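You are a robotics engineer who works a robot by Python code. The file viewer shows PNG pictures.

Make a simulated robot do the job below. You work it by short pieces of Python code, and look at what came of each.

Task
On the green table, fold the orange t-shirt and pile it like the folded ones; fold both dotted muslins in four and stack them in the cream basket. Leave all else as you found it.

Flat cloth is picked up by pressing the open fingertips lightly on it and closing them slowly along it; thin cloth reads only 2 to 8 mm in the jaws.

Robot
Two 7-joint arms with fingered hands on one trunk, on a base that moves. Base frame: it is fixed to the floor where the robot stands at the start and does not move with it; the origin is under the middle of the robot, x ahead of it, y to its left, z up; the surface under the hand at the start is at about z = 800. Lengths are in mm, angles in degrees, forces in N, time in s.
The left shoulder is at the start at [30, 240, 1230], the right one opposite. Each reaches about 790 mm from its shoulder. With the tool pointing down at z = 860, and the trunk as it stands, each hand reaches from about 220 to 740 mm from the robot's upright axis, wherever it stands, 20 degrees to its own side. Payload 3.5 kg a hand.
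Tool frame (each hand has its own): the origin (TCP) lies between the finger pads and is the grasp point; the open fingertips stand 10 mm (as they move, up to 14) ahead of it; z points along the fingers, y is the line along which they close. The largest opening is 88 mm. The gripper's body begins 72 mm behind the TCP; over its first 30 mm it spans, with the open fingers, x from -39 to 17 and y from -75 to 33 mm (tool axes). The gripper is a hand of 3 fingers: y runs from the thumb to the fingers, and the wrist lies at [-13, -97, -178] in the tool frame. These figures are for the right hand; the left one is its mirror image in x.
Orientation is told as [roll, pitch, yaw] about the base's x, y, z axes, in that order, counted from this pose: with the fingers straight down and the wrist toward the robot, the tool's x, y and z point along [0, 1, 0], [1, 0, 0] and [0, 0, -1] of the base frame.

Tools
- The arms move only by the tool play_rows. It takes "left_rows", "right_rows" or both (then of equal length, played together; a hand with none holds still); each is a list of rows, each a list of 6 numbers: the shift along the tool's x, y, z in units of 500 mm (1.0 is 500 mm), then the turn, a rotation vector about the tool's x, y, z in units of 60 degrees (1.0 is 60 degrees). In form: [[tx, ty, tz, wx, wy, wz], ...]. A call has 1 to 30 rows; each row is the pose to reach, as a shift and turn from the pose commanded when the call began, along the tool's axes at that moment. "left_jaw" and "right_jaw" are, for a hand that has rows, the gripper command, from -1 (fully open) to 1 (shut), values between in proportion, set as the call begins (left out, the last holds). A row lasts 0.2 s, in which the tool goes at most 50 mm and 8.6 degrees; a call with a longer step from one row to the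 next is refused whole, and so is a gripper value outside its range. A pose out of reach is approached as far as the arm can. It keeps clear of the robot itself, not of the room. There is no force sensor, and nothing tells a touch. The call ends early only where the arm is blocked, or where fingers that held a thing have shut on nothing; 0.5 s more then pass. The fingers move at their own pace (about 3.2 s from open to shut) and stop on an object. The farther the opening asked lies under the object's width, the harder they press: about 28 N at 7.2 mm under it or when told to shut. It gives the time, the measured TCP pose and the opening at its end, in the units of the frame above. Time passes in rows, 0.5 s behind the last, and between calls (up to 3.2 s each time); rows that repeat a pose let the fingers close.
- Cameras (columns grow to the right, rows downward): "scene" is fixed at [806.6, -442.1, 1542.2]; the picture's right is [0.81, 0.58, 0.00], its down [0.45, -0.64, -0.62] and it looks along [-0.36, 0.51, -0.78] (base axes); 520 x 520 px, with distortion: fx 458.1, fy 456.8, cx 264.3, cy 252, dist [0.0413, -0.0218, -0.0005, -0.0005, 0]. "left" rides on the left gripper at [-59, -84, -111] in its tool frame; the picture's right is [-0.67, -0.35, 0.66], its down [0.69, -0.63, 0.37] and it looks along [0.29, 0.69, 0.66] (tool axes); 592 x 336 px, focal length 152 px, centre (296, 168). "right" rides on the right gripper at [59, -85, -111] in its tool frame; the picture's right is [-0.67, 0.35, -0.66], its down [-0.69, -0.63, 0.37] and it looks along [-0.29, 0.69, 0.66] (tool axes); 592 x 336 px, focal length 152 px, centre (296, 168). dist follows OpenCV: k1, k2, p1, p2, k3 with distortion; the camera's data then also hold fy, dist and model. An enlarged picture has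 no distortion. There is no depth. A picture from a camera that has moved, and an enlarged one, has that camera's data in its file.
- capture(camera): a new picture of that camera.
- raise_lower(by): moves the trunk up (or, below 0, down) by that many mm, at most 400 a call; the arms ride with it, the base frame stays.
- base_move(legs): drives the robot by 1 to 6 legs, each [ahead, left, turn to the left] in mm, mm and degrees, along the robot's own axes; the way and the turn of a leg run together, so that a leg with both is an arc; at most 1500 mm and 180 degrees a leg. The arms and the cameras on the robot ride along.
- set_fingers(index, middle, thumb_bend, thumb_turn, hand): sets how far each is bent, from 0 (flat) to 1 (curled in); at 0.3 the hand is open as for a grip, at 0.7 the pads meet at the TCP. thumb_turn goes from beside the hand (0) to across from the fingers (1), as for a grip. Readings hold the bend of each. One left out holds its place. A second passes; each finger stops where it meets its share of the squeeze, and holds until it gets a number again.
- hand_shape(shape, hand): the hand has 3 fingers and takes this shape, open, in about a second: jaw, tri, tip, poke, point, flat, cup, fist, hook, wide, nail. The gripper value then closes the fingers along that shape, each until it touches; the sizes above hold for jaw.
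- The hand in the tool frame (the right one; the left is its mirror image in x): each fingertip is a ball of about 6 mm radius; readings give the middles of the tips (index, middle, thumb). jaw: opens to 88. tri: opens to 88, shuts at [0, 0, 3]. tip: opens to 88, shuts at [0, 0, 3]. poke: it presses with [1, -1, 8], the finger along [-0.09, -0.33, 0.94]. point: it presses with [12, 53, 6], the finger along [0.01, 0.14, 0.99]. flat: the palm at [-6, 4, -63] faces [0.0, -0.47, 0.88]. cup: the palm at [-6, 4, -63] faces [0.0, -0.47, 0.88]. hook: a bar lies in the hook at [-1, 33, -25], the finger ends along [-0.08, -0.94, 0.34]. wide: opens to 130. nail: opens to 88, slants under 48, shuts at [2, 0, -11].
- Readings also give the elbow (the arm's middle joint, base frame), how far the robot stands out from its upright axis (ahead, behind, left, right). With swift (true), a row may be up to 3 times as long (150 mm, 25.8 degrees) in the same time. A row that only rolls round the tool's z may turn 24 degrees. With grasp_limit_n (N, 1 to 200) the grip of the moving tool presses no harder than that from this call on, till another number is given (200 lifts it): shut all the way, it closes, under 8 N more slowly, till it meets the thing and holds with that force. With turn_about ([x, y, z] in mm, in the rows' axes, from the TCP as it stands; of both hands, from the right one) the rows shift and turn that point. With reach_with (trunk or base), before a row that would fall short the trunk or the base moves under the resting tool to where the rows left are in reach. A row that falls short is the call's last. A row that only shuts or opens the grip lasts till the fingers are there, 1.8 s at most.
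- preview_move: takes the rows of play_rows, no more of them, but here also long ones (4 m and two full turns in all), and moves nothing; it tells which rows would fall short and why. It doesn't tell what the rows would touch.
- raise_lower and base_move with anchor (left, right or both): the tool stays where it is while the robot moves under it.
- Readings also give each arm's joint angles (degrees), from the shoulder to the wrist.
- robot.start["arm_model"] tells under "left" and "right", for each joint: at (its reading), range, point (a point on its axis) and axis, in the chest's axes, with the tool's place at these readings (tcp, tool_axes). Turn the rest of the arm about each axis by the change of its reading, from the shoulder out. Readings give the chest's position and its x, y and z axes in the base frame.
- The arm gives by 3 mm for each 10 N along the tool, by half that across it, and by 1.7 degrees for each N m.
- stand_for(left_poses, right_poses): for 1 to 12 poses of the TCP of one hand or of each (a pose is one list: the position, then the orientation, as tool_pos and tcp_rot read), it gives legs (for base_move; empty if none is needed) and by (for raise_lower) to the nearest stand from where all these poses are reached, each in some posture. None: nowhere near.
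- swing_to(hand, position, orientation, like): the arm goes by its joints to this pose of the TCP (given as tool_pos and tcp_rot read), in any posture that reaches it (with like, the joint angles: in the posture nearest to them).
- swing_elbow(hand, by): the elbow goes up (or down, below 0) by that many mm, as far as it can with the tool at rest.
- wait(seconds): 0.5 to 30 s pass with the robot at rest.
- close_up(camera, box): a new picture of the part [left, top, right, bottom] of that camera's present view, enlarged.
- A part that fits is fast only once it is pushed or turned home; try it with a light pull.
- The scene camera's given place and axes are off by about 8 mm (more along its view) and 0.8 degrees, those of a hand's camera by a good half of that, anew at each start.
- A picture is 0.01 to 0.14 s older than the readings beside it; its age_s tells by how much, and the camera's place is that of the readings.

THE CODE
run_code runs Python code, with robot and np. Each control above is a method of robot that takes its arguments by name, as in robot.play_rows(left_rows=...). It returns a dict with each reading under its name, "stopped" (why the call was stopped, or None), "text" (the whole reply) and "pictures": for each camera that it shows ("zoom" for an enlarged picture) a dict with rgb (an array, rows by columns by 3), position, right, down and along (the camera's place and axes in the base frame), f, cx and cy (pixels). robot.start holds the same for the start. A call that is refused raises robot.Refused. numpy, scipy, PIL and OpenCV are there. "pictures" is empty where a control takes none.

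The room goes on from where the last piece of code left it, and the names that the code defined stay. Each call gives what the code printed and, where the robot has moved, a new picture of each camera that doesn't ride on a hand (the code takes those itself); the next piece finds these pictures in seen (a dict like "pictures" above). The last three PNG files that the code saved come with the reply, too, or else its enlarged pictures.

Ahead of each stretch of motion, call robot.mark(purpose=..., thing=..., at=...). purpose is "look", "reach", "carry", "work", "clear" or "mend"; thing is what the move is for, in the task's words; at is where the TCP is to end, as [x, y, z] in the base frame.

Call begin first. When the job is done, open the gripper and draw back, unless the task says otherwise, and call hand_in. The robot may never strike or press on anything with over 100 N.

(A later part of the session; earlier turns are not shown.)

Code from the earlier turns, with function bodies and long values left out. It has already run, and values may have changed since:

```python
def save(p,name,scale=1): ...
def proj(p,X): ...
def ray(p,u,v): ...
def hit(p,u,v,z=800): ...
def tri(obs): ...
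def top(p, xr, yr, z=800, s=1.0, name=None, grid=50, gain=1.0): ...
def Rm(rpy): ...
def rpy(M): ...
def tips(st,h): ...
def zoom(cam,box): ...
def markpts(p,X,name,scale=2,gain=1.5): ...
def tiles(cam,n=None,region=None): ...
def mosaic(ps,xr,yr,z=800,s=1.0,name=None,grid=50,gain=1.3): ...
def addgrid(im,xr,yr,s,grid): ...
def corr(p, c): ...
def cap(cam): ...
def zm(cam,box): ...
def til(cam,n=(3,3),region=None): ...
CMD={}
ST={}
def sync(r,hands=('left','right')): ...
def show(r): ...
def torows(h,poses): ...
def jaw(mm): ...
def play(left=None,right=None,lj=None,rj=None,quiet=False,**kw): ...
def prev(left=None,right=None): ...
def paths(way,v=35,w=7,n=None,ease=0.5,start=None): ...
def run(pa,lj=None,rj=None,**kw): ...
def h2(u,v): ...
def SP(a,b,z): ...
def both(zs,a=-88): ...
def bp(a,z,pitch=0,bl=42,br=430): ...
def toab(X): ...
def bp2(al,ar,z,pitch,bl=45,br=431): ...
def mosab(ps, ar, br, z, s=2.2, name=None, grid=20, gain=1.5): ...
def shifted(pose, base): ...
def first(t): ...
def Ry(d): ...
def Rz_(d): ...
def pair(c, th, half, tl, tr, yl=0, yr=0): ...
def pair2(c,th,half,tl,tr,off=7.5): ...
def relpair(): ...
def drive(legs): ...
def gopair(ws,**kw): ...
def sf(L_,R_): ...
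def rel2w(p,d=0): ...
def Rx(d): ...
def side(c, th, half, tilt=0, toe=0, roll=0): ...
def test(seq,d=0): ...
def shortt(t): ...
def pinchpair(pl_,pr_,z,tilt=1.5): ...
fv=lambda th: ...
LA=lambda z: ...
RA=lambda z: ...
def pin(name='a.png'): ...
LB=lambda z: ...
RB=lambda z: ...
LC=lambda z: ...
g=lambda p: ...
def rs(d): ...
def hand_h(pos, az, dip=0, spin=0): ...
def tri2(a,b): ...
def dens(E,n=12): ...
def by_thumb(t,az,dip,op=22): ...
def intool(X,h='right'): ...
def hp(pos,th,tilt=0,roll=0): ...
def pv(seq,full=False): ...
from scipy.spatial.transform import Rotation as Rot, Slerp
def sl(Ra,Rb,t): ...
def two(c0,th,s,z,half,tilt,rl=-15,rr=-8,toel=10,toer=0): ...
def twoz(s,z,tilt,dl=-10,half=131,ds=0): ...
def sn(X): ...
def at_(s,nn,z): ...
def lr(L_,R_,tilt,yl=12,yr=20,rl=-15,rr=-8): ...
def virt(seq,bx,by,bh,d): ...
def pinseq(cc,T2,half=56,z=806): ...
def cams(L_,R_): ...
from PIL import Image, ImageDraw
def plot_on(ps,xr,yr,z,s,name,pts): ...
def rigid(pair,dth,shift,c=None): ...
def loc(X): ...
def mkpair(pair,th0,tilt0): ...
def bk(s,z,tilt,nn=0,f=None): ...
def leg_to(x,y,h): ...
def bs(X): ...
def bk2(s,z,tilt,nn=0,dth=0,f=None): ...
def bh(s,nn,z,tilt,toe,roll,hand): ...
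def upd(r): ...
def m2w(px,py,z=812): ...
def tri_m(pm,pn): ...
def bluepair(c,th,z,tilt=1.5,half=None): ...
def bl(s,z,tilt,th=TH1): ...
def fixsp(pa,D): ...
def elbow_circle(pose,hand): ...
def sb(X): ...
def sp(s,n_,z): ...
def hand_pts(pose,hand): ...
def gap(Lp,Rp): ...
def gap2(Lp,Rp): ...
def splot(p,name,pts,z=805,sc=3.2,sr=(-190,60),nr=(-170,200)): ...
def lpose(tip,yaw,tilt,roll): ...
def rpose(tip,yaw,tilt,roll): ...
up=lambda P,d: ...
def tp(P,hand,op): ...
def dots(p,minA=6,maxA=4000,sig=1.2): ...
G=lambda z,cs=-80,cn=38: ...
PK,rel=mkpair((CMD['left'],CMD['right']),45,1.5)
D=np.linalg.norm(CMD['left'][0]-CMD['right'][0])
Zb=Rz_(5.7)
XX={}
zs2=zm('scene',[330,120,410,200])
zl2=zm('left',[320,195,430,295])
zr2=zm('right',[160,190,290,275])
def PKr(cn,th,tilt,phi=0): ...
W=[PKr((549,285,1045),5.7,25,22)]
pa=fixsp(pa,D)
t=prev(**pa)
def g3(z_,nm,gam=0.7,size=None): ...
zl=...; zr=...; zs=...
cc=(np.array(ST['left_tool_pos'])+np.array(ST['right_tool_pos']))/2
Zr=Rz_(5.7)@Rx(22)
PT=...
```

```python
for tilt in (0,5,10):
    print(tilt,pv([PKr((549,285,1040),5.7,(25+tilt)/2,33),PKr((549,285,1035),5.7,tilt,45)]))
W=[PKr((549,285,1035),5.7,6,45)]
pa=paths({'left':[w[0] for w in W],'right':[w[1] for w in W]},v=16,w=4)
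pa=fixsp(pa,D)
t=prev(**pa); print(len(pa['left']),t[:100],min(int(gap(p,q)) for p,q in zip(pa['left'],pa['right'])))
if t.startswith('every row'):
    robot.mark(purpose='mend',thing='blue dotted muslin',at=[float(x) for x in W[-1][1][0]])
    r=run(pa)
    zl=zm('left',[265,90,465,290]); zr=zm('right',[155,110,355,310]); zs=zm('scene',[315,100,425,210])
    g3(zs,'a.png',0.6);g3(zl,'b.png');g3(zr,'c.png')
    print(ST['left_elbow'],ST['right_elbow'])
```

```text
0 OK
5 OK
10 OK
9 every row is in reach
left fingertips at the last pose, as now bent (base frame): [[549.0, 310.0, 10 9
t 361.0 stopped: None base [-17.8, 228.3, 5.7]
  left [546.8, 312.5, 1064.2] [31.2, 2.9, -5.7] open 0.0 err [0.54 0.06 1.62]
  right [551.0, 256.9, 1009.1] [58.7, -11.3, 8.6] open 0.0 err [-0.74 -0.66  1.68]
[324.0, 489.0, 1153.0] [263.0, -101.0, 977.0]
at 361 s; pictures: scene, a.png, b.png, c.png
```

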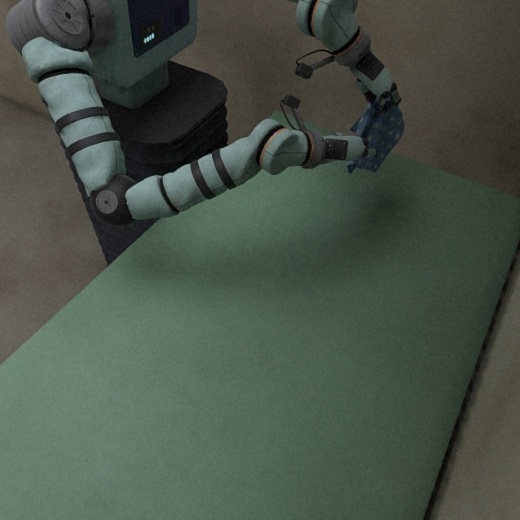

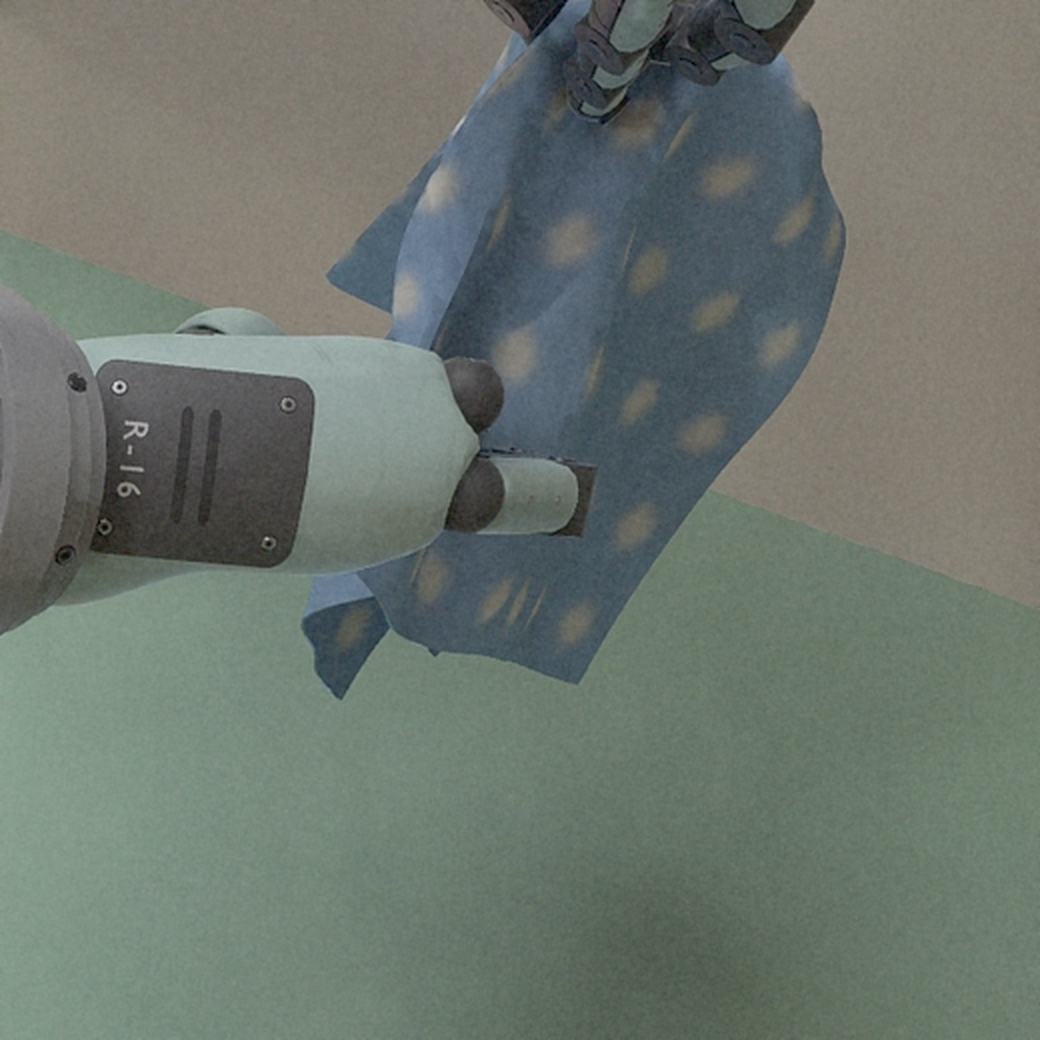

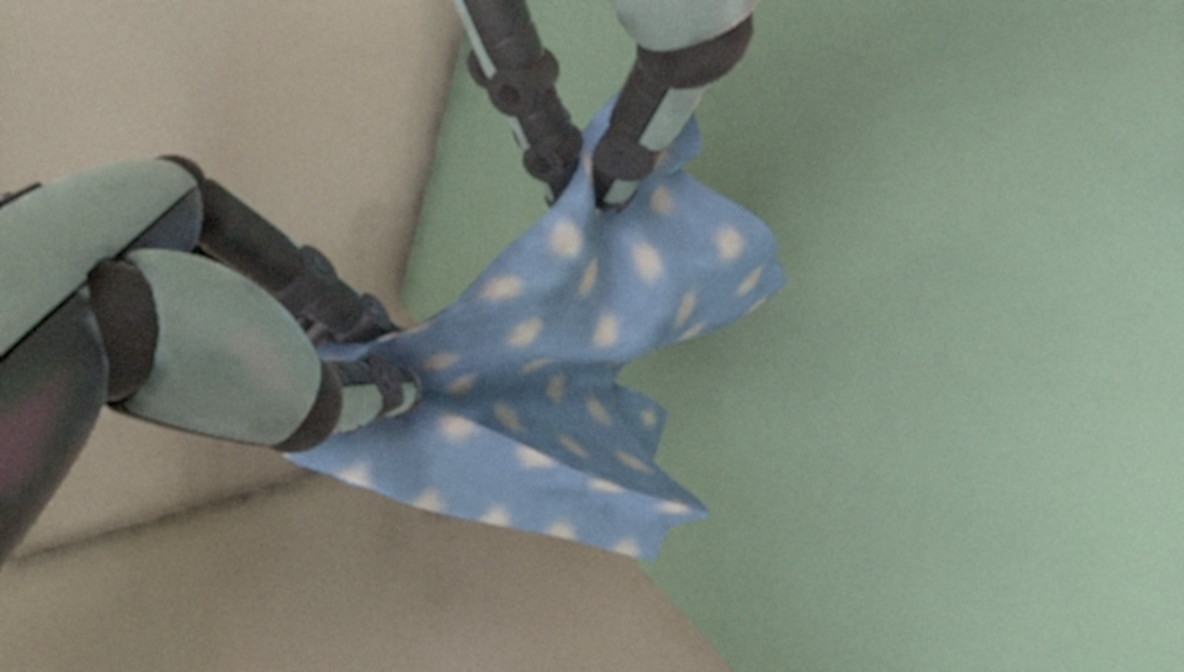

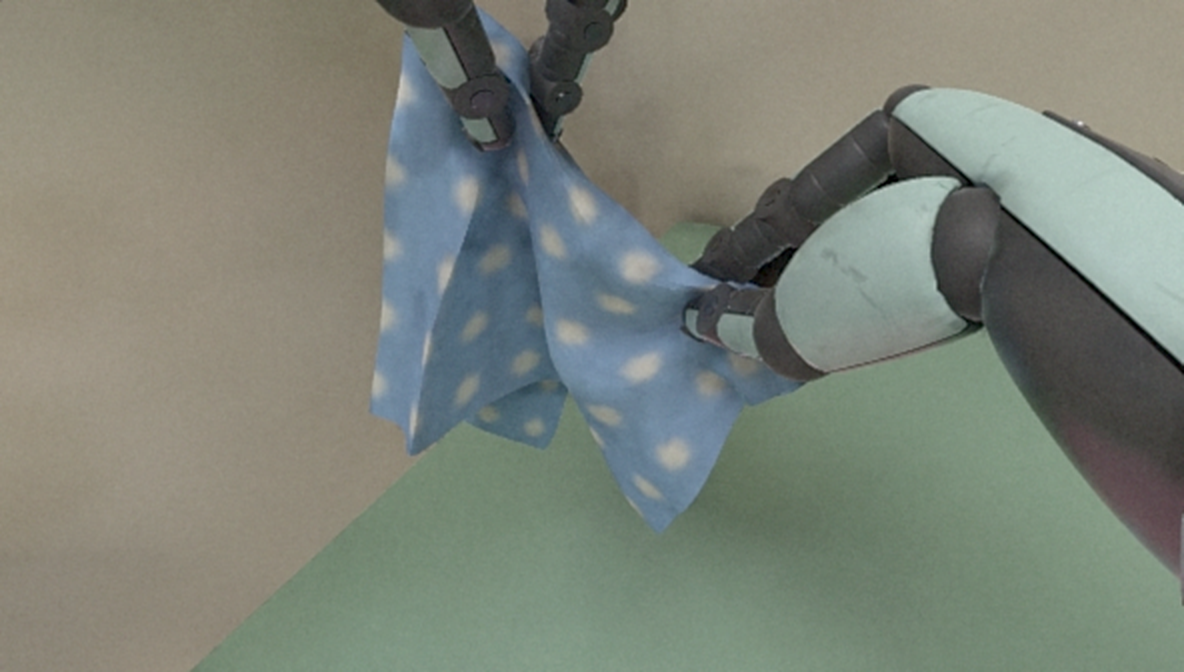

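```python
cc=(np.array(ST['left_tool_pos'])+np.array(ST['right_tool_pos']))/2
Zr=Rz_(5.7)@Rx(45)
for k,o in {'E':[(zl,667,407),(zr,545,449)],'thumbOuter':[(zr,659,533),(zs,343,699)],'C':[(zl,710,515),(zr,411,456)],'D':[(zl,650,560),(zr,370,411)]}.items():
    X,e=tri([(p,*h2(u,v)) for p,u,v in o]); print(k,np.round(Zr.T@(X-cc)),np.round(Zb.T@(X-cc)),np.round(e,1))
Rb=CMD['right']; Lb=CMD['left']
deep=lambda d,dx=0:(Rb[0]+Rb[1]@np.array([dx,0,d]),Rb[1])
print([gap2(Lb,deep(d))[0] for d in (0,6,12,20,30)])
rows=[deep(0),deep(0),deep(1),deep(4),deep(8),deep(11),deep(12),deep(12)]
print(prev(right=rows)[:22])
robot.mark(purpose='mend',thing='blue dotted muslin',at=[float(x) for x in rows[-1][0]])
r=play(right=rows,rj=jaw(32))
zl=zm('left',[265,90,465,290]); zr=zm('right',[155,110,355,310]); zs=zm('scene',[325,90,425,190])
g3(zs,'a.png',0.6);g3(zl,'b.png');g3(zr,'c.png')
```

```text
E [ -10.  -36. -141.] [ -10.   74. -125.] [0.2 0.2]
thumbOuter [ -18.  -89. -102.] [ -18.   10. -135.] [0.1 0.1]
C [-57.  -4. -86.] [-57.  58. -63.] [0.8 0.8]
D [ -52.   18. -100.] [-52.  84. -58.] [0.5 0.5]
[(9, 0, 0), (8, 0, 0), (8, 0, 0), (8, 0, 0), (11, 0, 0)]
every row is in reach

t 364.2 stopped: None base [-17.8, 228.3, 5.7]
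  left [546.9, 312.8, 1064.4] [31.2, 2.9, -5.7] open 0.0 err [0.64 0.36 1.82]
  right [550.8, 268.1, 1002.0] [58.6, -11.3, 8.6] open 32.8 err [-0.61  0.22  0.69]
at 364 s; pictures: scene, a.png, b.png, c.png
```

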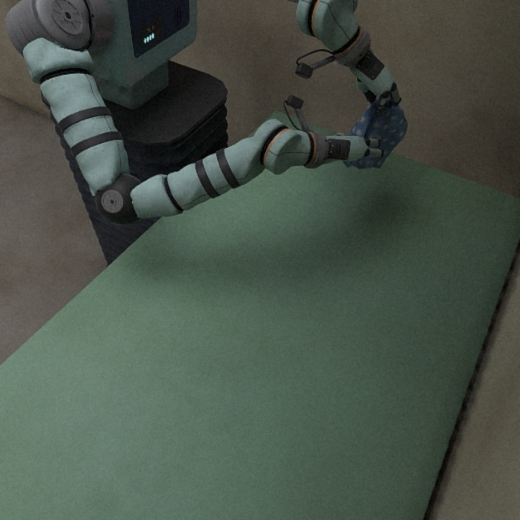

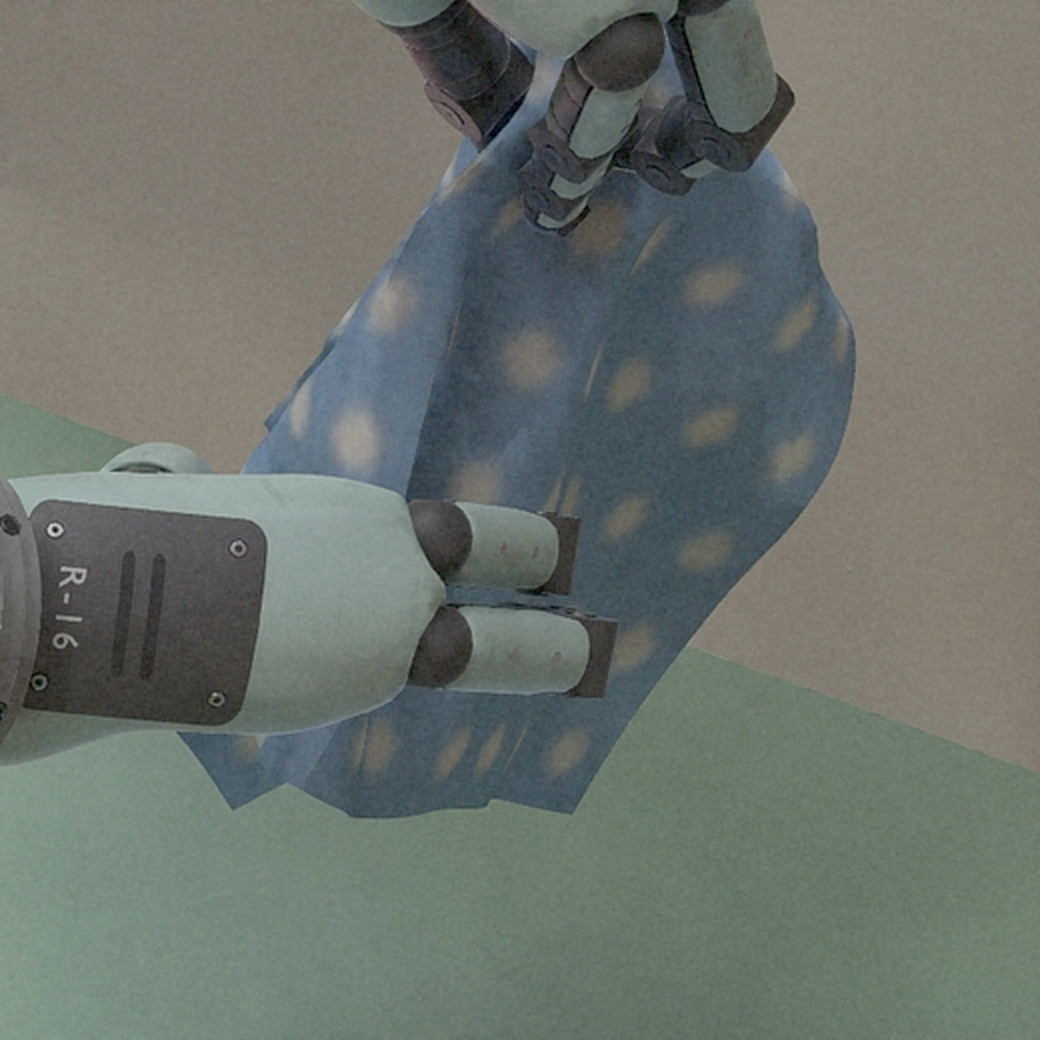

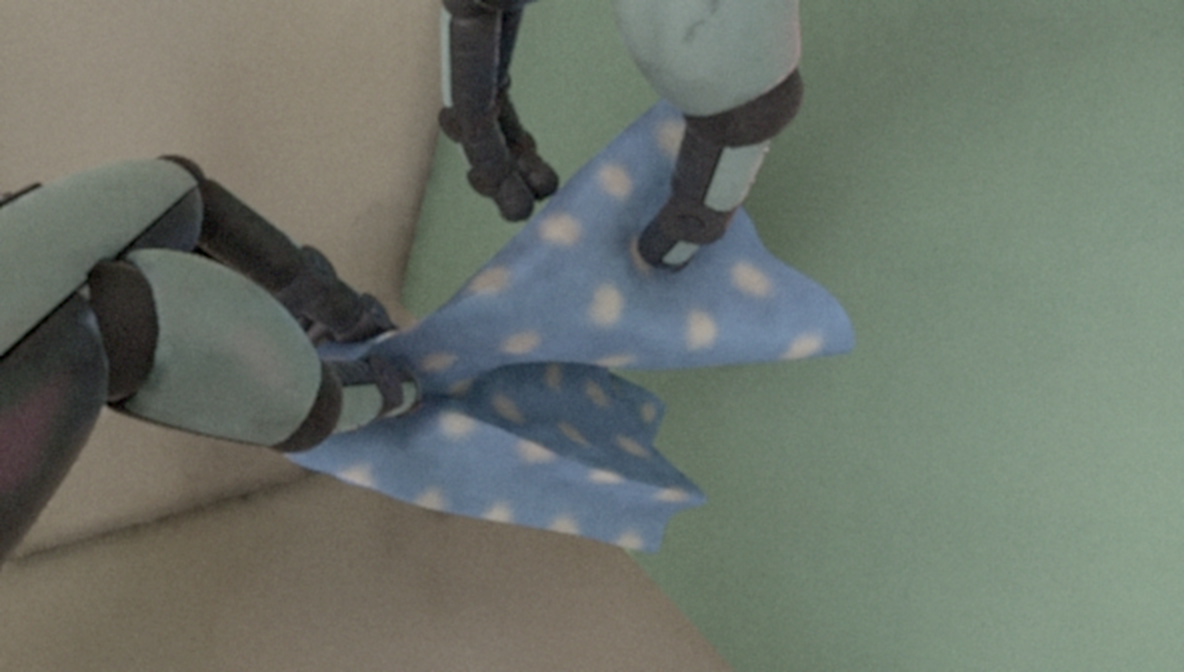

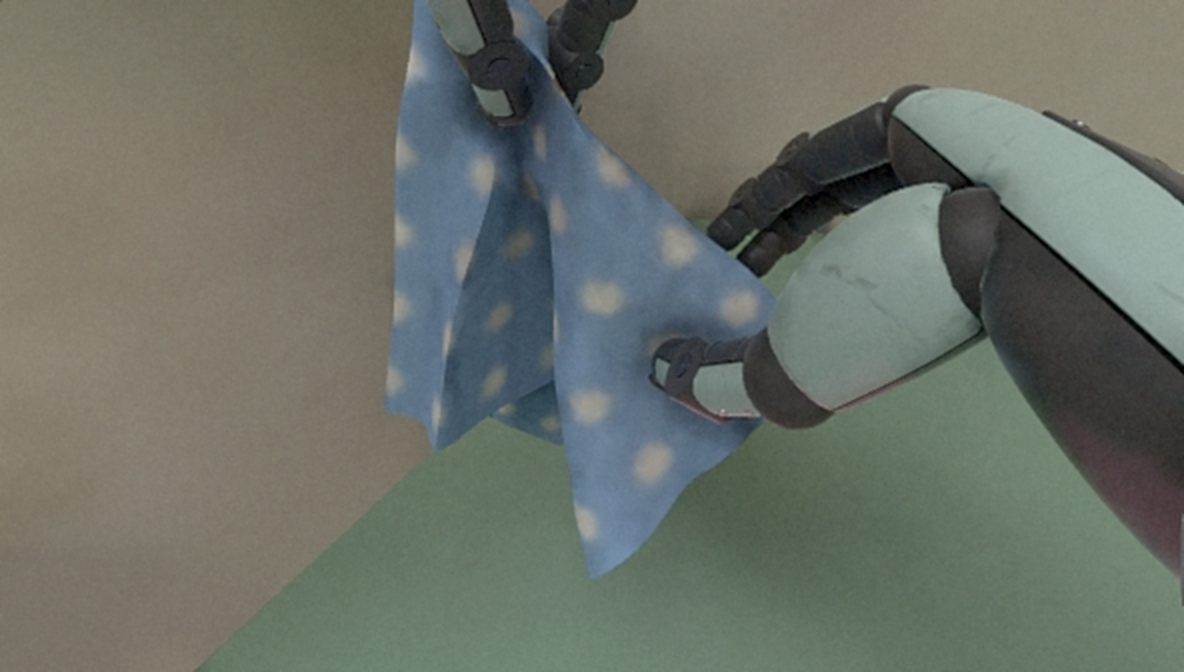

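```python
u_=(Rb[0]-Lb[0])/np.linalg.norm(Rb[0]-Lb[0]); fw=Rz_(5.7)@np.array([1,0,0.])
Rq=Rot.from_rotvec(np.radians(5)*fw).as_matrix()
Rn=(deep(11)[0]-8*u_,Rq@Rb[1])
print(gap2(Lb,Rn))
pa=paths({'right':[Rn]},v=4,w=2.5)
rows=pa['right']
print(len(rows),prev(right=rows)[:22])
robot.mark(purpose='mend',thing='blue dotted muslin',at=[float(x) for x in Rn[0]])
r=play(right=rows)
zl=zm('left',[265,90,465,290]); zr=zm('right',[155,110,355,310]); zs=zm('scene',[335,105,415,185])
g3(zs,'a.png',0.6);g3(zl,'b.png');g3(zr,'c.png')
```

```text
[(9, 0, 0), (40, 7, 7), (41, 0, 1)]
3 every row is in reach

t 365.3 stopped: None base [-17.8, 228.3, 5.7]
  left [546.9, 312.8, 1064.4] [31.2, 2.9, -5.7] open 0.0 err [0.64 0.36 1.82]
  right [549.8, 272.9, 1007.9] [63.8, -11.6, 7.6] open 32.8 err [-1.07  0.25  0.43]
at 366 s; pictures: scene, a.png, b.png, c.png
```

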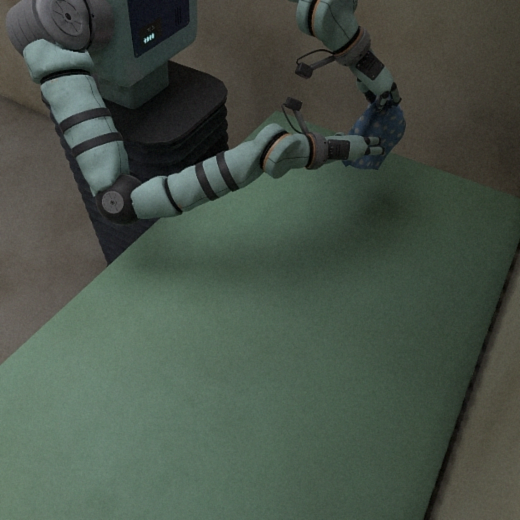

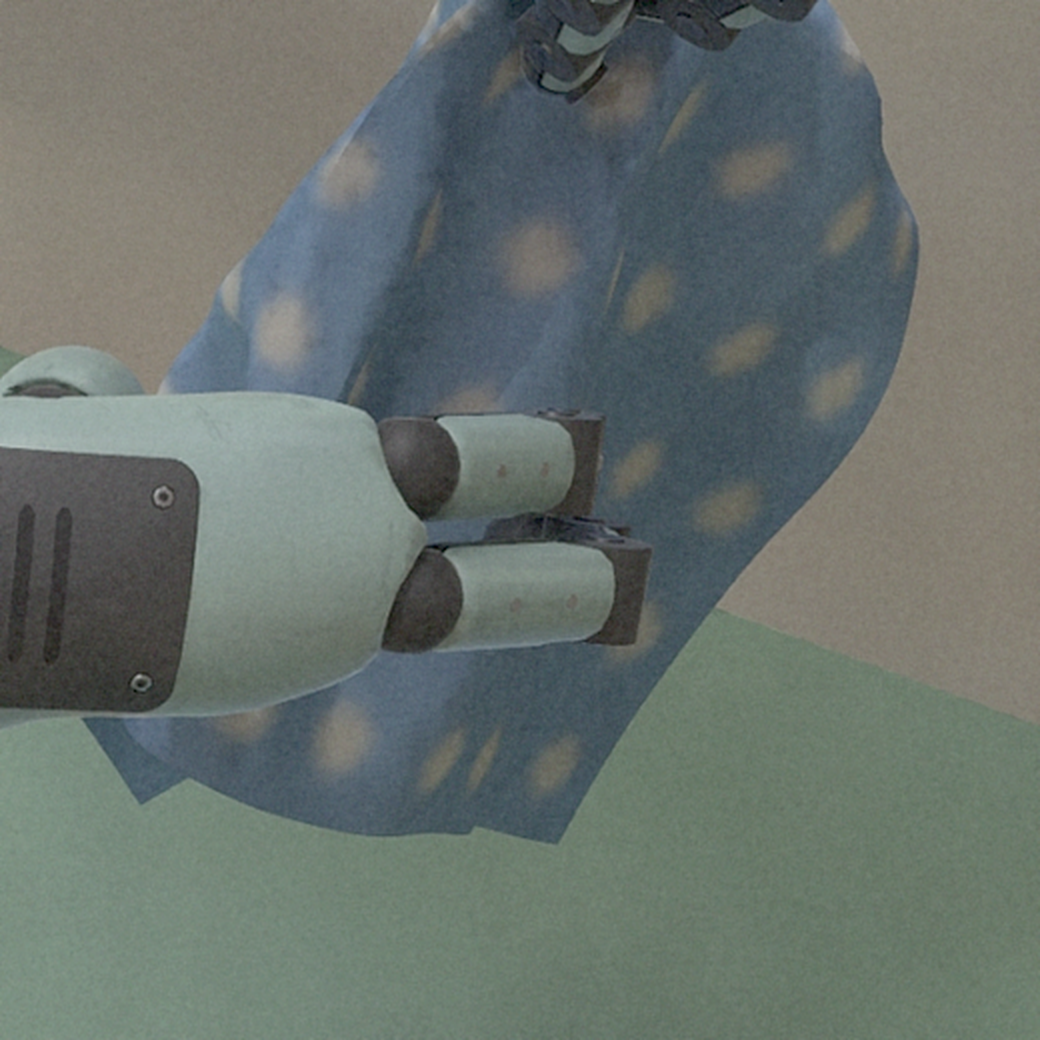

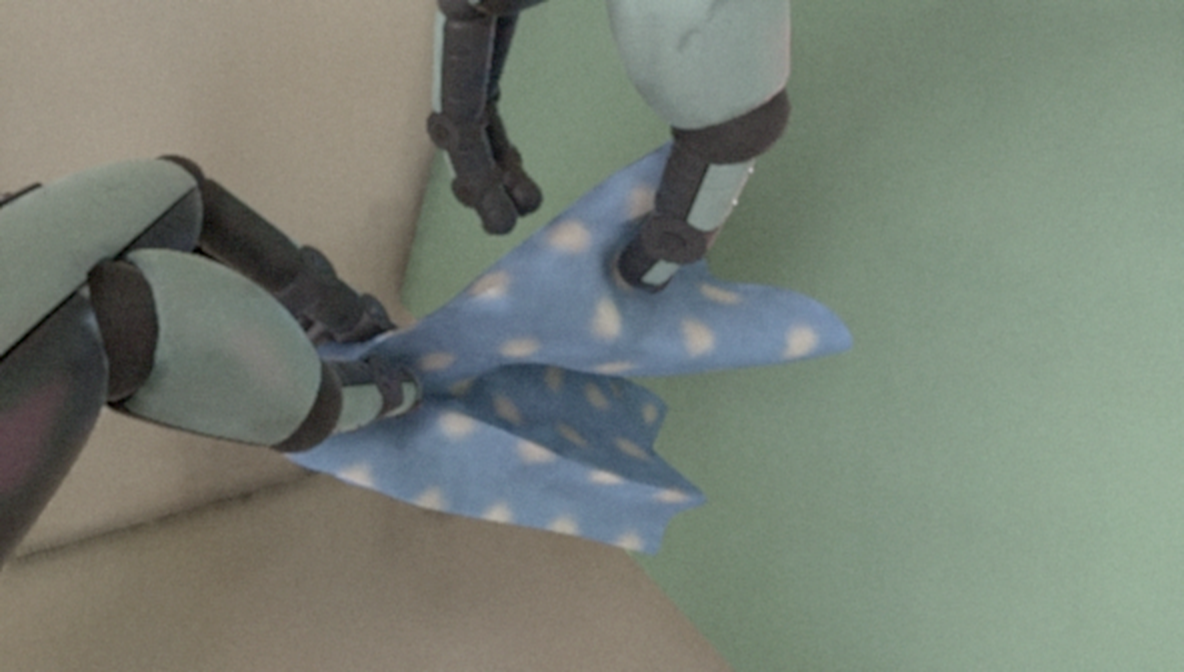

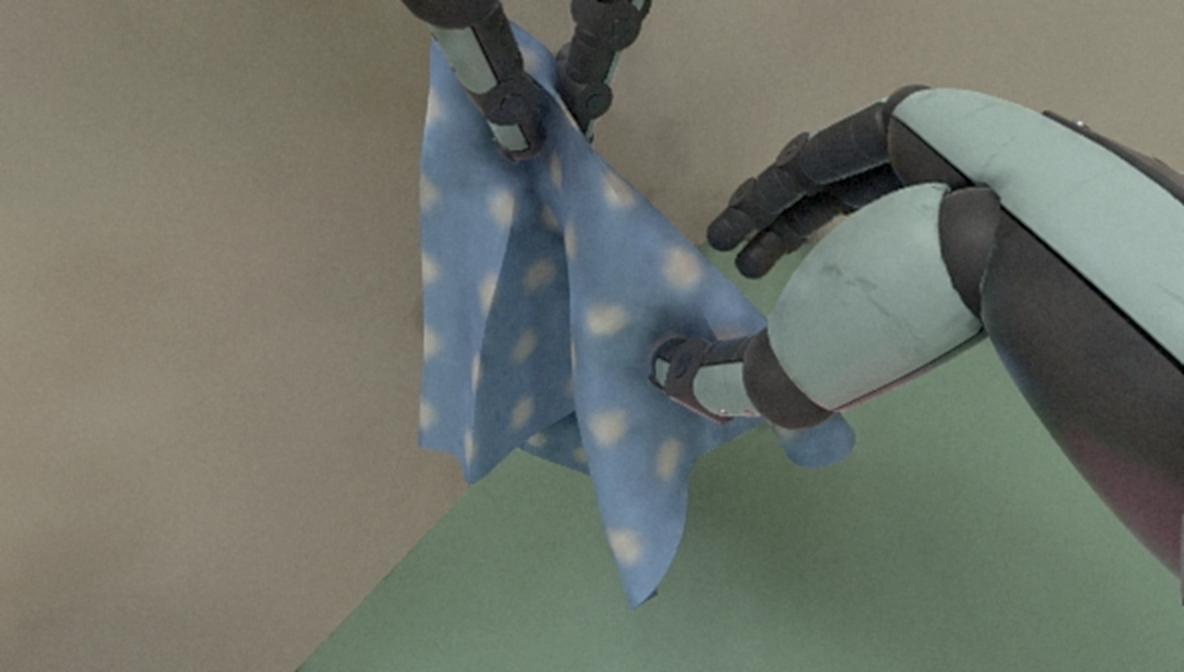

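```python
Rn2=(Rn[0]-4*fw,Rn[1])
r=play(right=[Rn2]*6,rj=jaw(58))
zl=zm('left',[265,90,465,290]); zr=zm('right',[155,110,355,310]); zs=zm('scene',[335,105,415,185])
g3(zs,'a.png',0.6);g3(zl,'b.png');g3(zr,'c.png')
```

```text
t 366.9 stopped: None base [-17.8, 228.3, 5.7]
  left [546.9, 312.8, 1064.5] [31.2, 2.9, -5.7] open 0.0 err [0.64 0.36 1.92]
  right [545.9, 273.0, 1008.6] [63.8, -11.7, 7.6] open 56.5 err [-0.99  0.75  1.13]
at 367 s; pictures: scene, a.png, b.png, c.png
```

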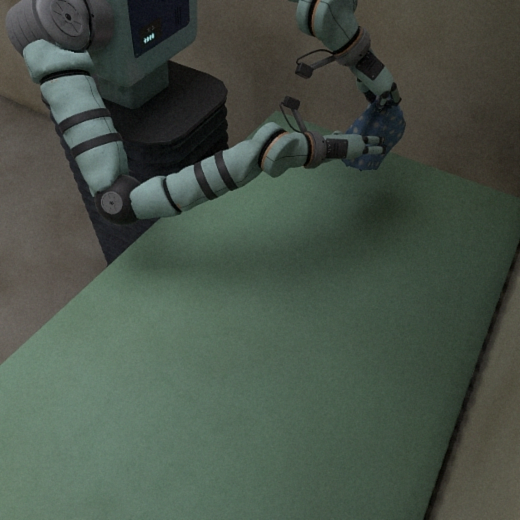

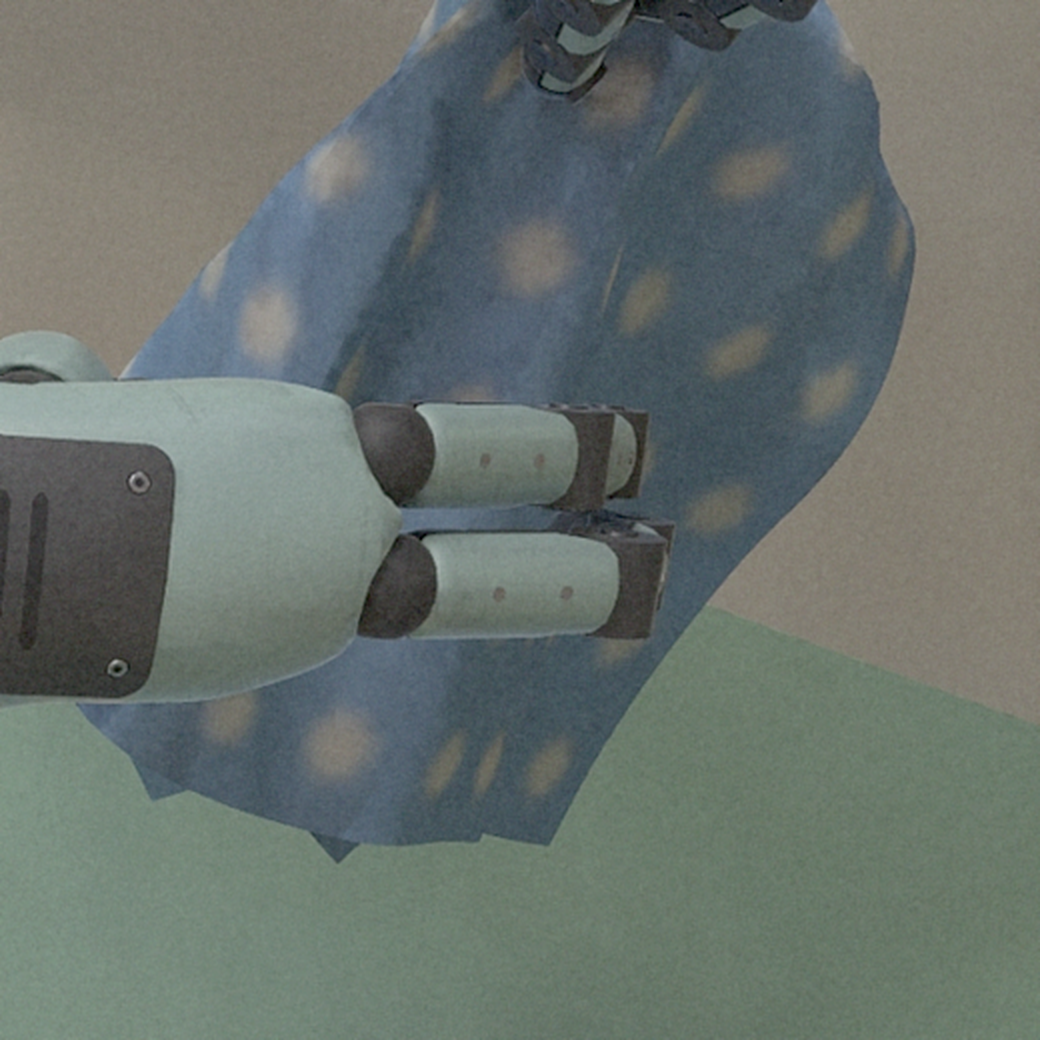

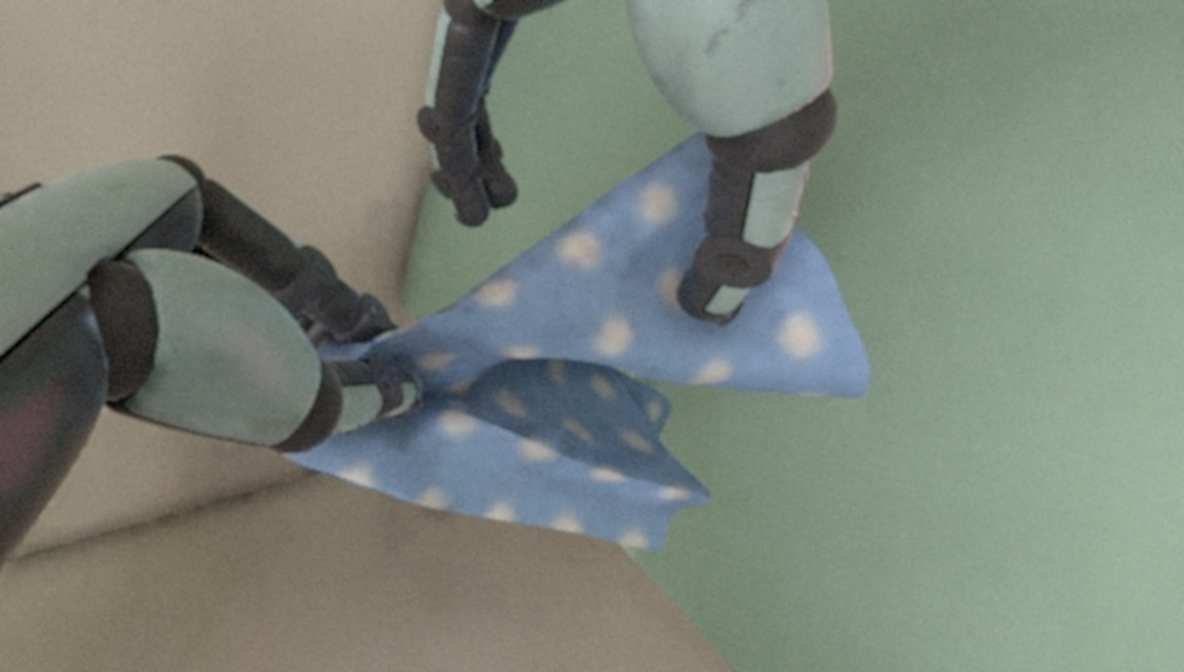

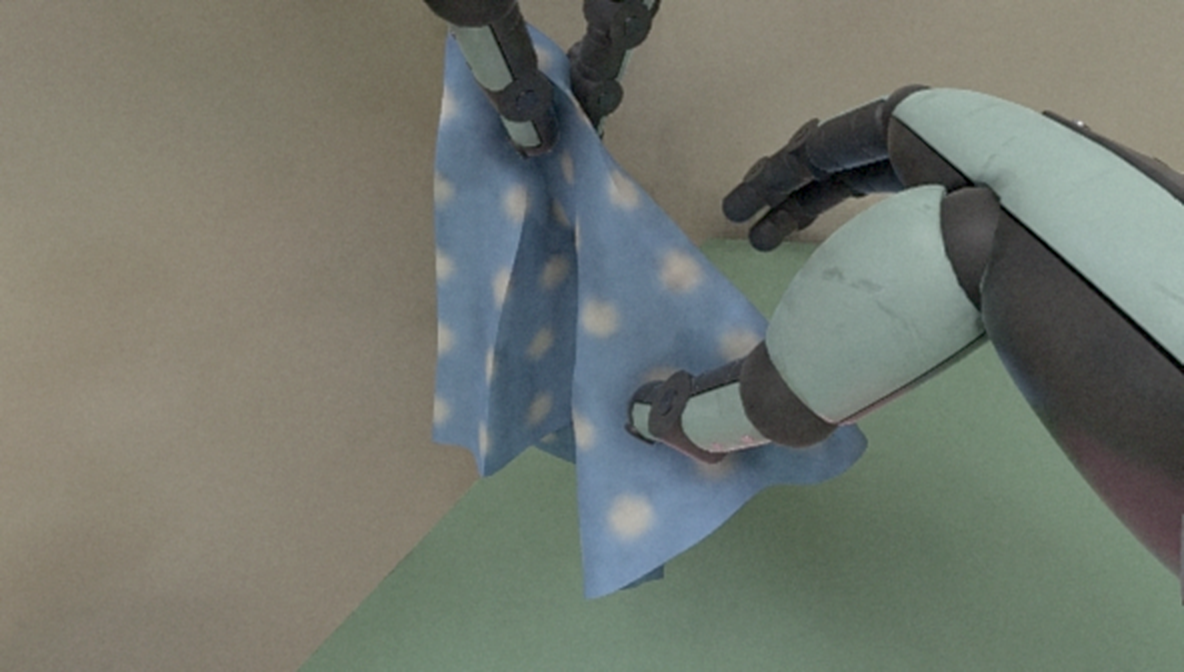

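```python
pR=np.array(ST['right_tool_pos']); MR=Rm(ST['right_tcp_rot'])
tl=lambda X:np.round(MR.T@(X-pR))
PT={'c6r3':[(zl,495,293),(zr,623,190)],'c6r2':[(zl,578,248),(zr,680,270)],'c6r1':[(zl,657,203),(zr,738,345)],
'c7r3':[(zl,520,352),(zr,578,235)],'c7r2':[(zl,615,337),(zr,598,317)],'c7r1':[(zl,674,287),(zr,660,382)],'c8r1':[(zl,712,373),(zr,583,432)],'c8r0':[(zl,800,336),(zr,632,518)],
'c7r4':[(zl,437,360),(zr,567,165)],'botedge':[(zl,862,395),(zr,590,598)],'cornerX':[(zr,663,577),(zs,339,863)],'cornerY':[(zr,663,577),(zs,153,799)]}
for k,o in PT.items():
    X,e=tri([(p,*h2(u,v)) for p,u,v in o]); XX[k]=X
    print(k,'tool',tl(X),'world',np.round(Zb.T@(X-cc)),np.round(e,1),'scene',np.round(proj(zs,X)[0]*2))
print('left tips',[tl(t) for t in tips(ST,'left')],'right tips',ST['right_fingertips'])
print('scene view dir in tool',np.round(MR.T@ray(zs,260,260),2),'down in tool',np.round(MR.T@np.array([0,0,-1]),2))
print([np.round(proj(zs,t)[0]*2) for t in tips(ST,'right')])
```

```text
c6r3 tool [ 42.  -7. -14.] world [-20.  -6.  13.] [0.2 0.2] scene [321. 157.]
c6r2 tool [ 20. -14. -16.] world [-23. -18.  -6.] [0.1 0.1] scene [248. 308.]
c6r1 tool [  0. -22. -20.] world [-26. -30. -23.] [0.1 0.1] scene [173. 444.]
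c7r3 tool [ 41. -13.   4.] world [-24.  10.   3.] [0.2 0.2] scene [322. 155.]
c7r2 tool [ 26. -28.  -0.] world [-37.  -1. -11.] [0.3 0.3] scene [198. 250.]
c7r1 tool [  4. -31.  -1.] world [-35. -11. -30.] [0.2 0.2] scene [162. 398.]
c8r1 tool [  8. -45.  17.] world [-48.   6. -38.] [0.3 0.3] scene [120. 352.]
c8r0 tool [-12. -55.  14.] world [-54.  -6. -56.] [0.4 0.4] scene [ 36. 480.]
c7r4 tool [54.  4.  8.] world [-11.  20.  17.] [0.3 0.3] scene [451.  68.]
botedge tool [-22. -69.  34.] world [-66.   7. -76.] [0.8 0.8] scene [-14. 518.]
cornerX tool [-90. -37. 117.] world [ -15.   53. -165.] [8.5 8.5] scene [297. 893.]
cornerY tool [-69. -50.  75.] world [ -35.   24. -131.] [0.6 0.6] scene [156. 796.]
left tips [array([57., 19., 11.]), array([70., 27., 17.]), array([66., 10., 15.])] right tips [[5.0, 35.0, 3.0], [-9.1, 35.8, 2.8], [0.2, -35.6, 3.5]]
scene view dir in tool [-0.13 -0.27  0.95] down in tool [-0.88 -0.2   0.43]
[array([601., 444.]), array([591., 543.]), array([139., 419.])]
at 367 s; pictures: none, as the robot has not moved
```

```python
p0,M0=CMD['right']
thumb0=p0+M0@np.array([0.2,-35.6,3.5])
def about_thumb(op,ang):
    M=M0@Rx(ang); return (thumb0-M@np.array([0.2,-(op/2+7.3),3.3]),M)
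rows=[about_thumb(o,a) for o,a in ((55,2),(50,4.5),(45,7),(40,9),(36,10),(35,10))]
print([gap2(Lb,q)[0] for q in rows],prev(right=rows)[:22])
robot.mark(purpose='mend',thing='blue dotted muslin',at=[float(x) for x in rows[-1][0]])
r=play(right=rows,rj=jaw(35))
zl=zm('left',[265,90,465,290]); zr=zm('right',[155,110,355,310]); zs=zm('scene',[335,105,415,185])
g3(zs,'a.png',0.6);g3(zl,'b.png');g3(zr,'c.png')
```

```text
[(9, 0, 0), (9, 0, 0), (9, 0, 0), (10, 0, 0), (10, 0, 0), (10, 0, 0)] every row is in reach

t 368.6 stopped: None base [-17.8, 228.3, 5.7]
  left [546.9, 312.8, 1064.4] [31.2, 2.9, -5.7] open 0.0 err [0.64 0.36 1.82]
  right [535.5, 276.1, 1004.3] [62.2, -6.9, 16.4] open 32.5 err [-0.95  1.12  0.91]
at 369 s; pictures: scene, a.png, b.png, c.png
```

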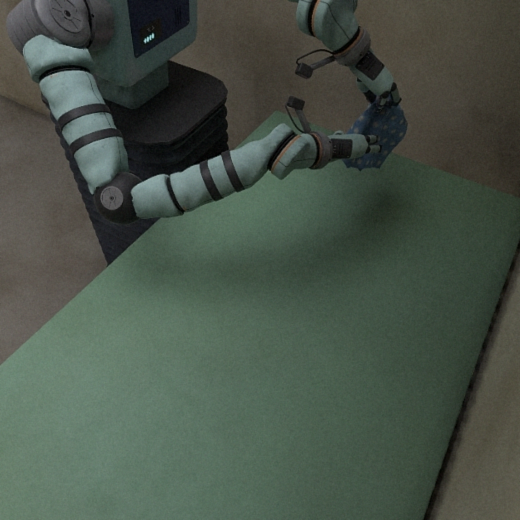

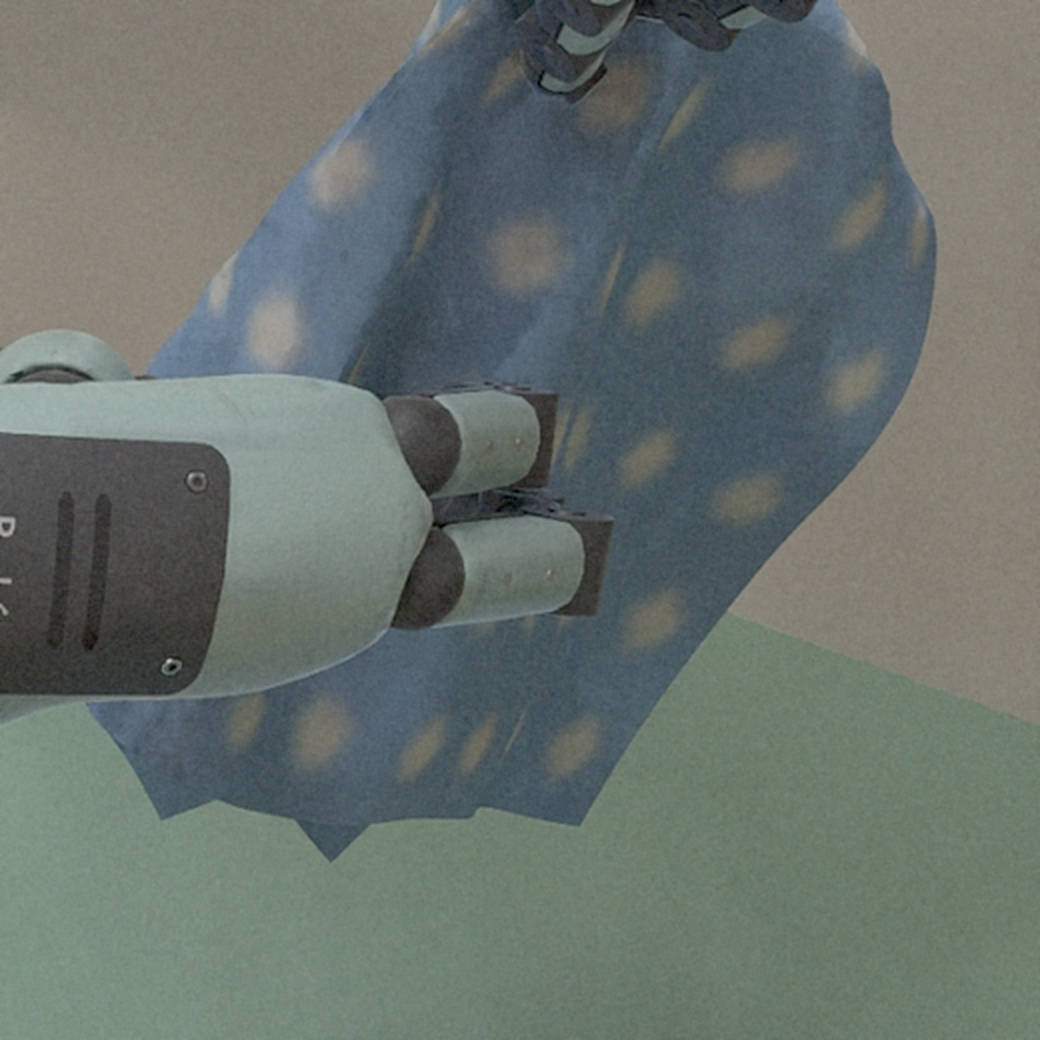

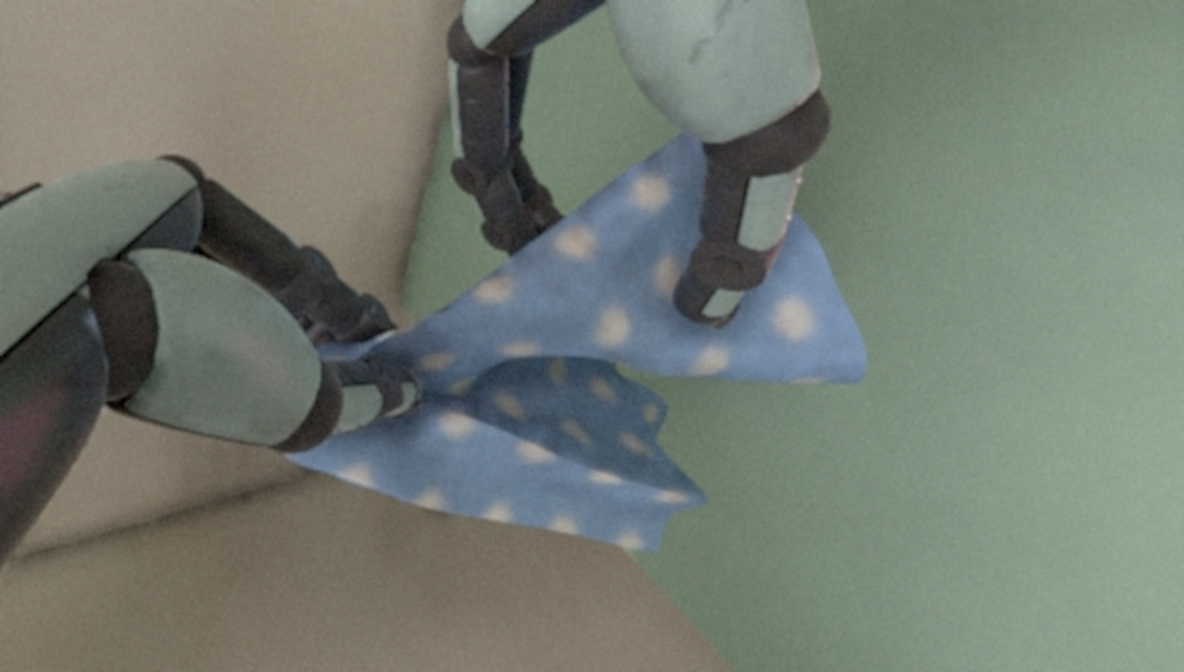

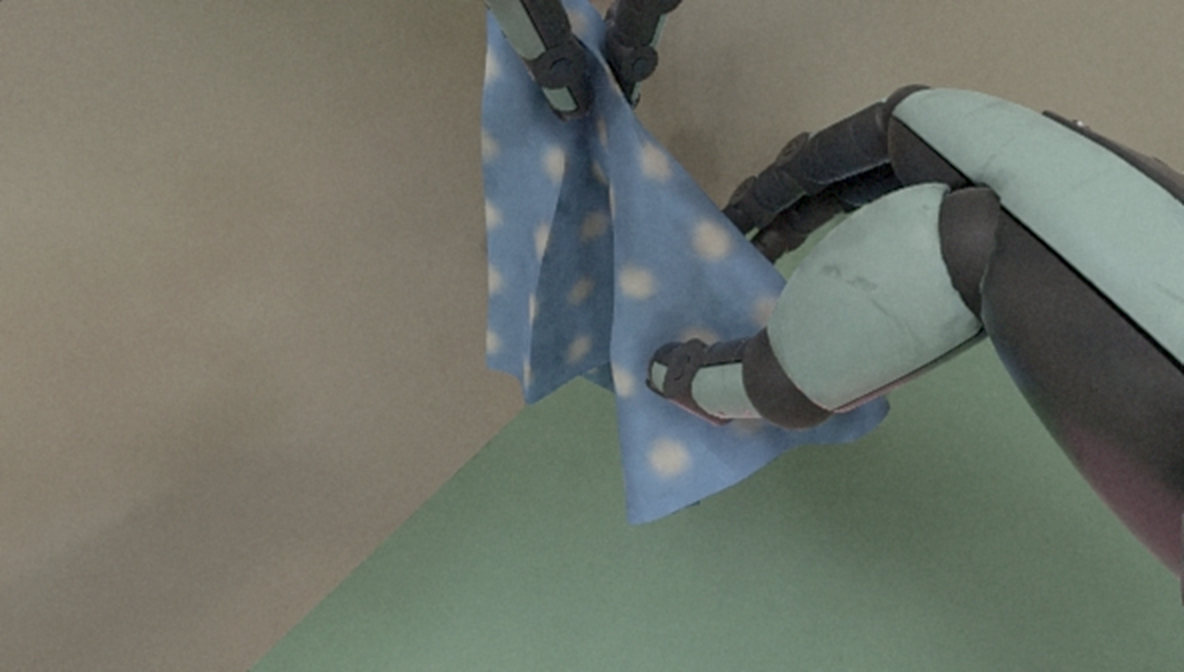

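```python
pq,Mq=CMD['right']
rows=[(pq+Mq@np.array([0,d,0]),Mq) for d in (0,0.5,1.5,2.5,3.5,4,4,4)]
r=play(right=rows,rj=1.0)
print([np.round(t,1) for t in ST['right_fingertips']])
# new rigid pair: right hand 7 mm deeper than the left
oldrel=rel
relN=[(rel[0][0]+np.array([0,0.5,3.5]),rel[0][1]),(rel[1][0]+np.array([0,-0.5,-3.5]),rel[1][1])]
rel=relN
def PK(cn,th,tilt): return PKr(cn,th,tilt,0)
W=[PKr((547,285,1038),5.7,12,28),PKr((549,285,1045),5.7,25,0)]
pa=paths({'left':[w[0] for w in W],'right':[w[1] for w in W]},v=16,w=4.5)
t=prev(**pa); print(len(pa['left']),t[:22],[int(gap(p,q)) for p,q in zip(pa['left'],pa['right'])],[int(np.linalg.norm(p[0]-q[0])) for p,q in zip(pa['left'],pa['right'])])
zl=zm('left',[265,90,465,290]); zr=zm('right',[155,110,355,310]); zs=zm('scene',[335,105,415,185])
g3(zs,'a.png',0.6);g3(zl,'b.png');g3(zr,'c.png')
```

```text
t 372.5 stopped: None base [-17.8, 228.3, 5.7]
  left [546.9, 312.8, 1064.4] [31.2, 2.9, -5.7] open 0.0 err [0.64 0.36 1.82]
  right [539.4, 276.8, 1004.6] [62.2, -6.9, 16.4] open 0.0 err [-0.85  0.69  0.73]
[array([5.2, 4.1, 4.2]), array([-6.9,  5. ,  6. ]), array([ 1.8, -6.8,  4.3])]
15 every row is in reach
 [10, 11, 12, 12, 13, 12, 11, 11, 11, 11, 11, 11, 11, 11, 11] [70, 71, 73, 75, 77, 78, 79, 79, 79, 79, 79, 79, 79, 79, 79]
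at 373 s; pictures: scene, a.png, b.png, c.png
```

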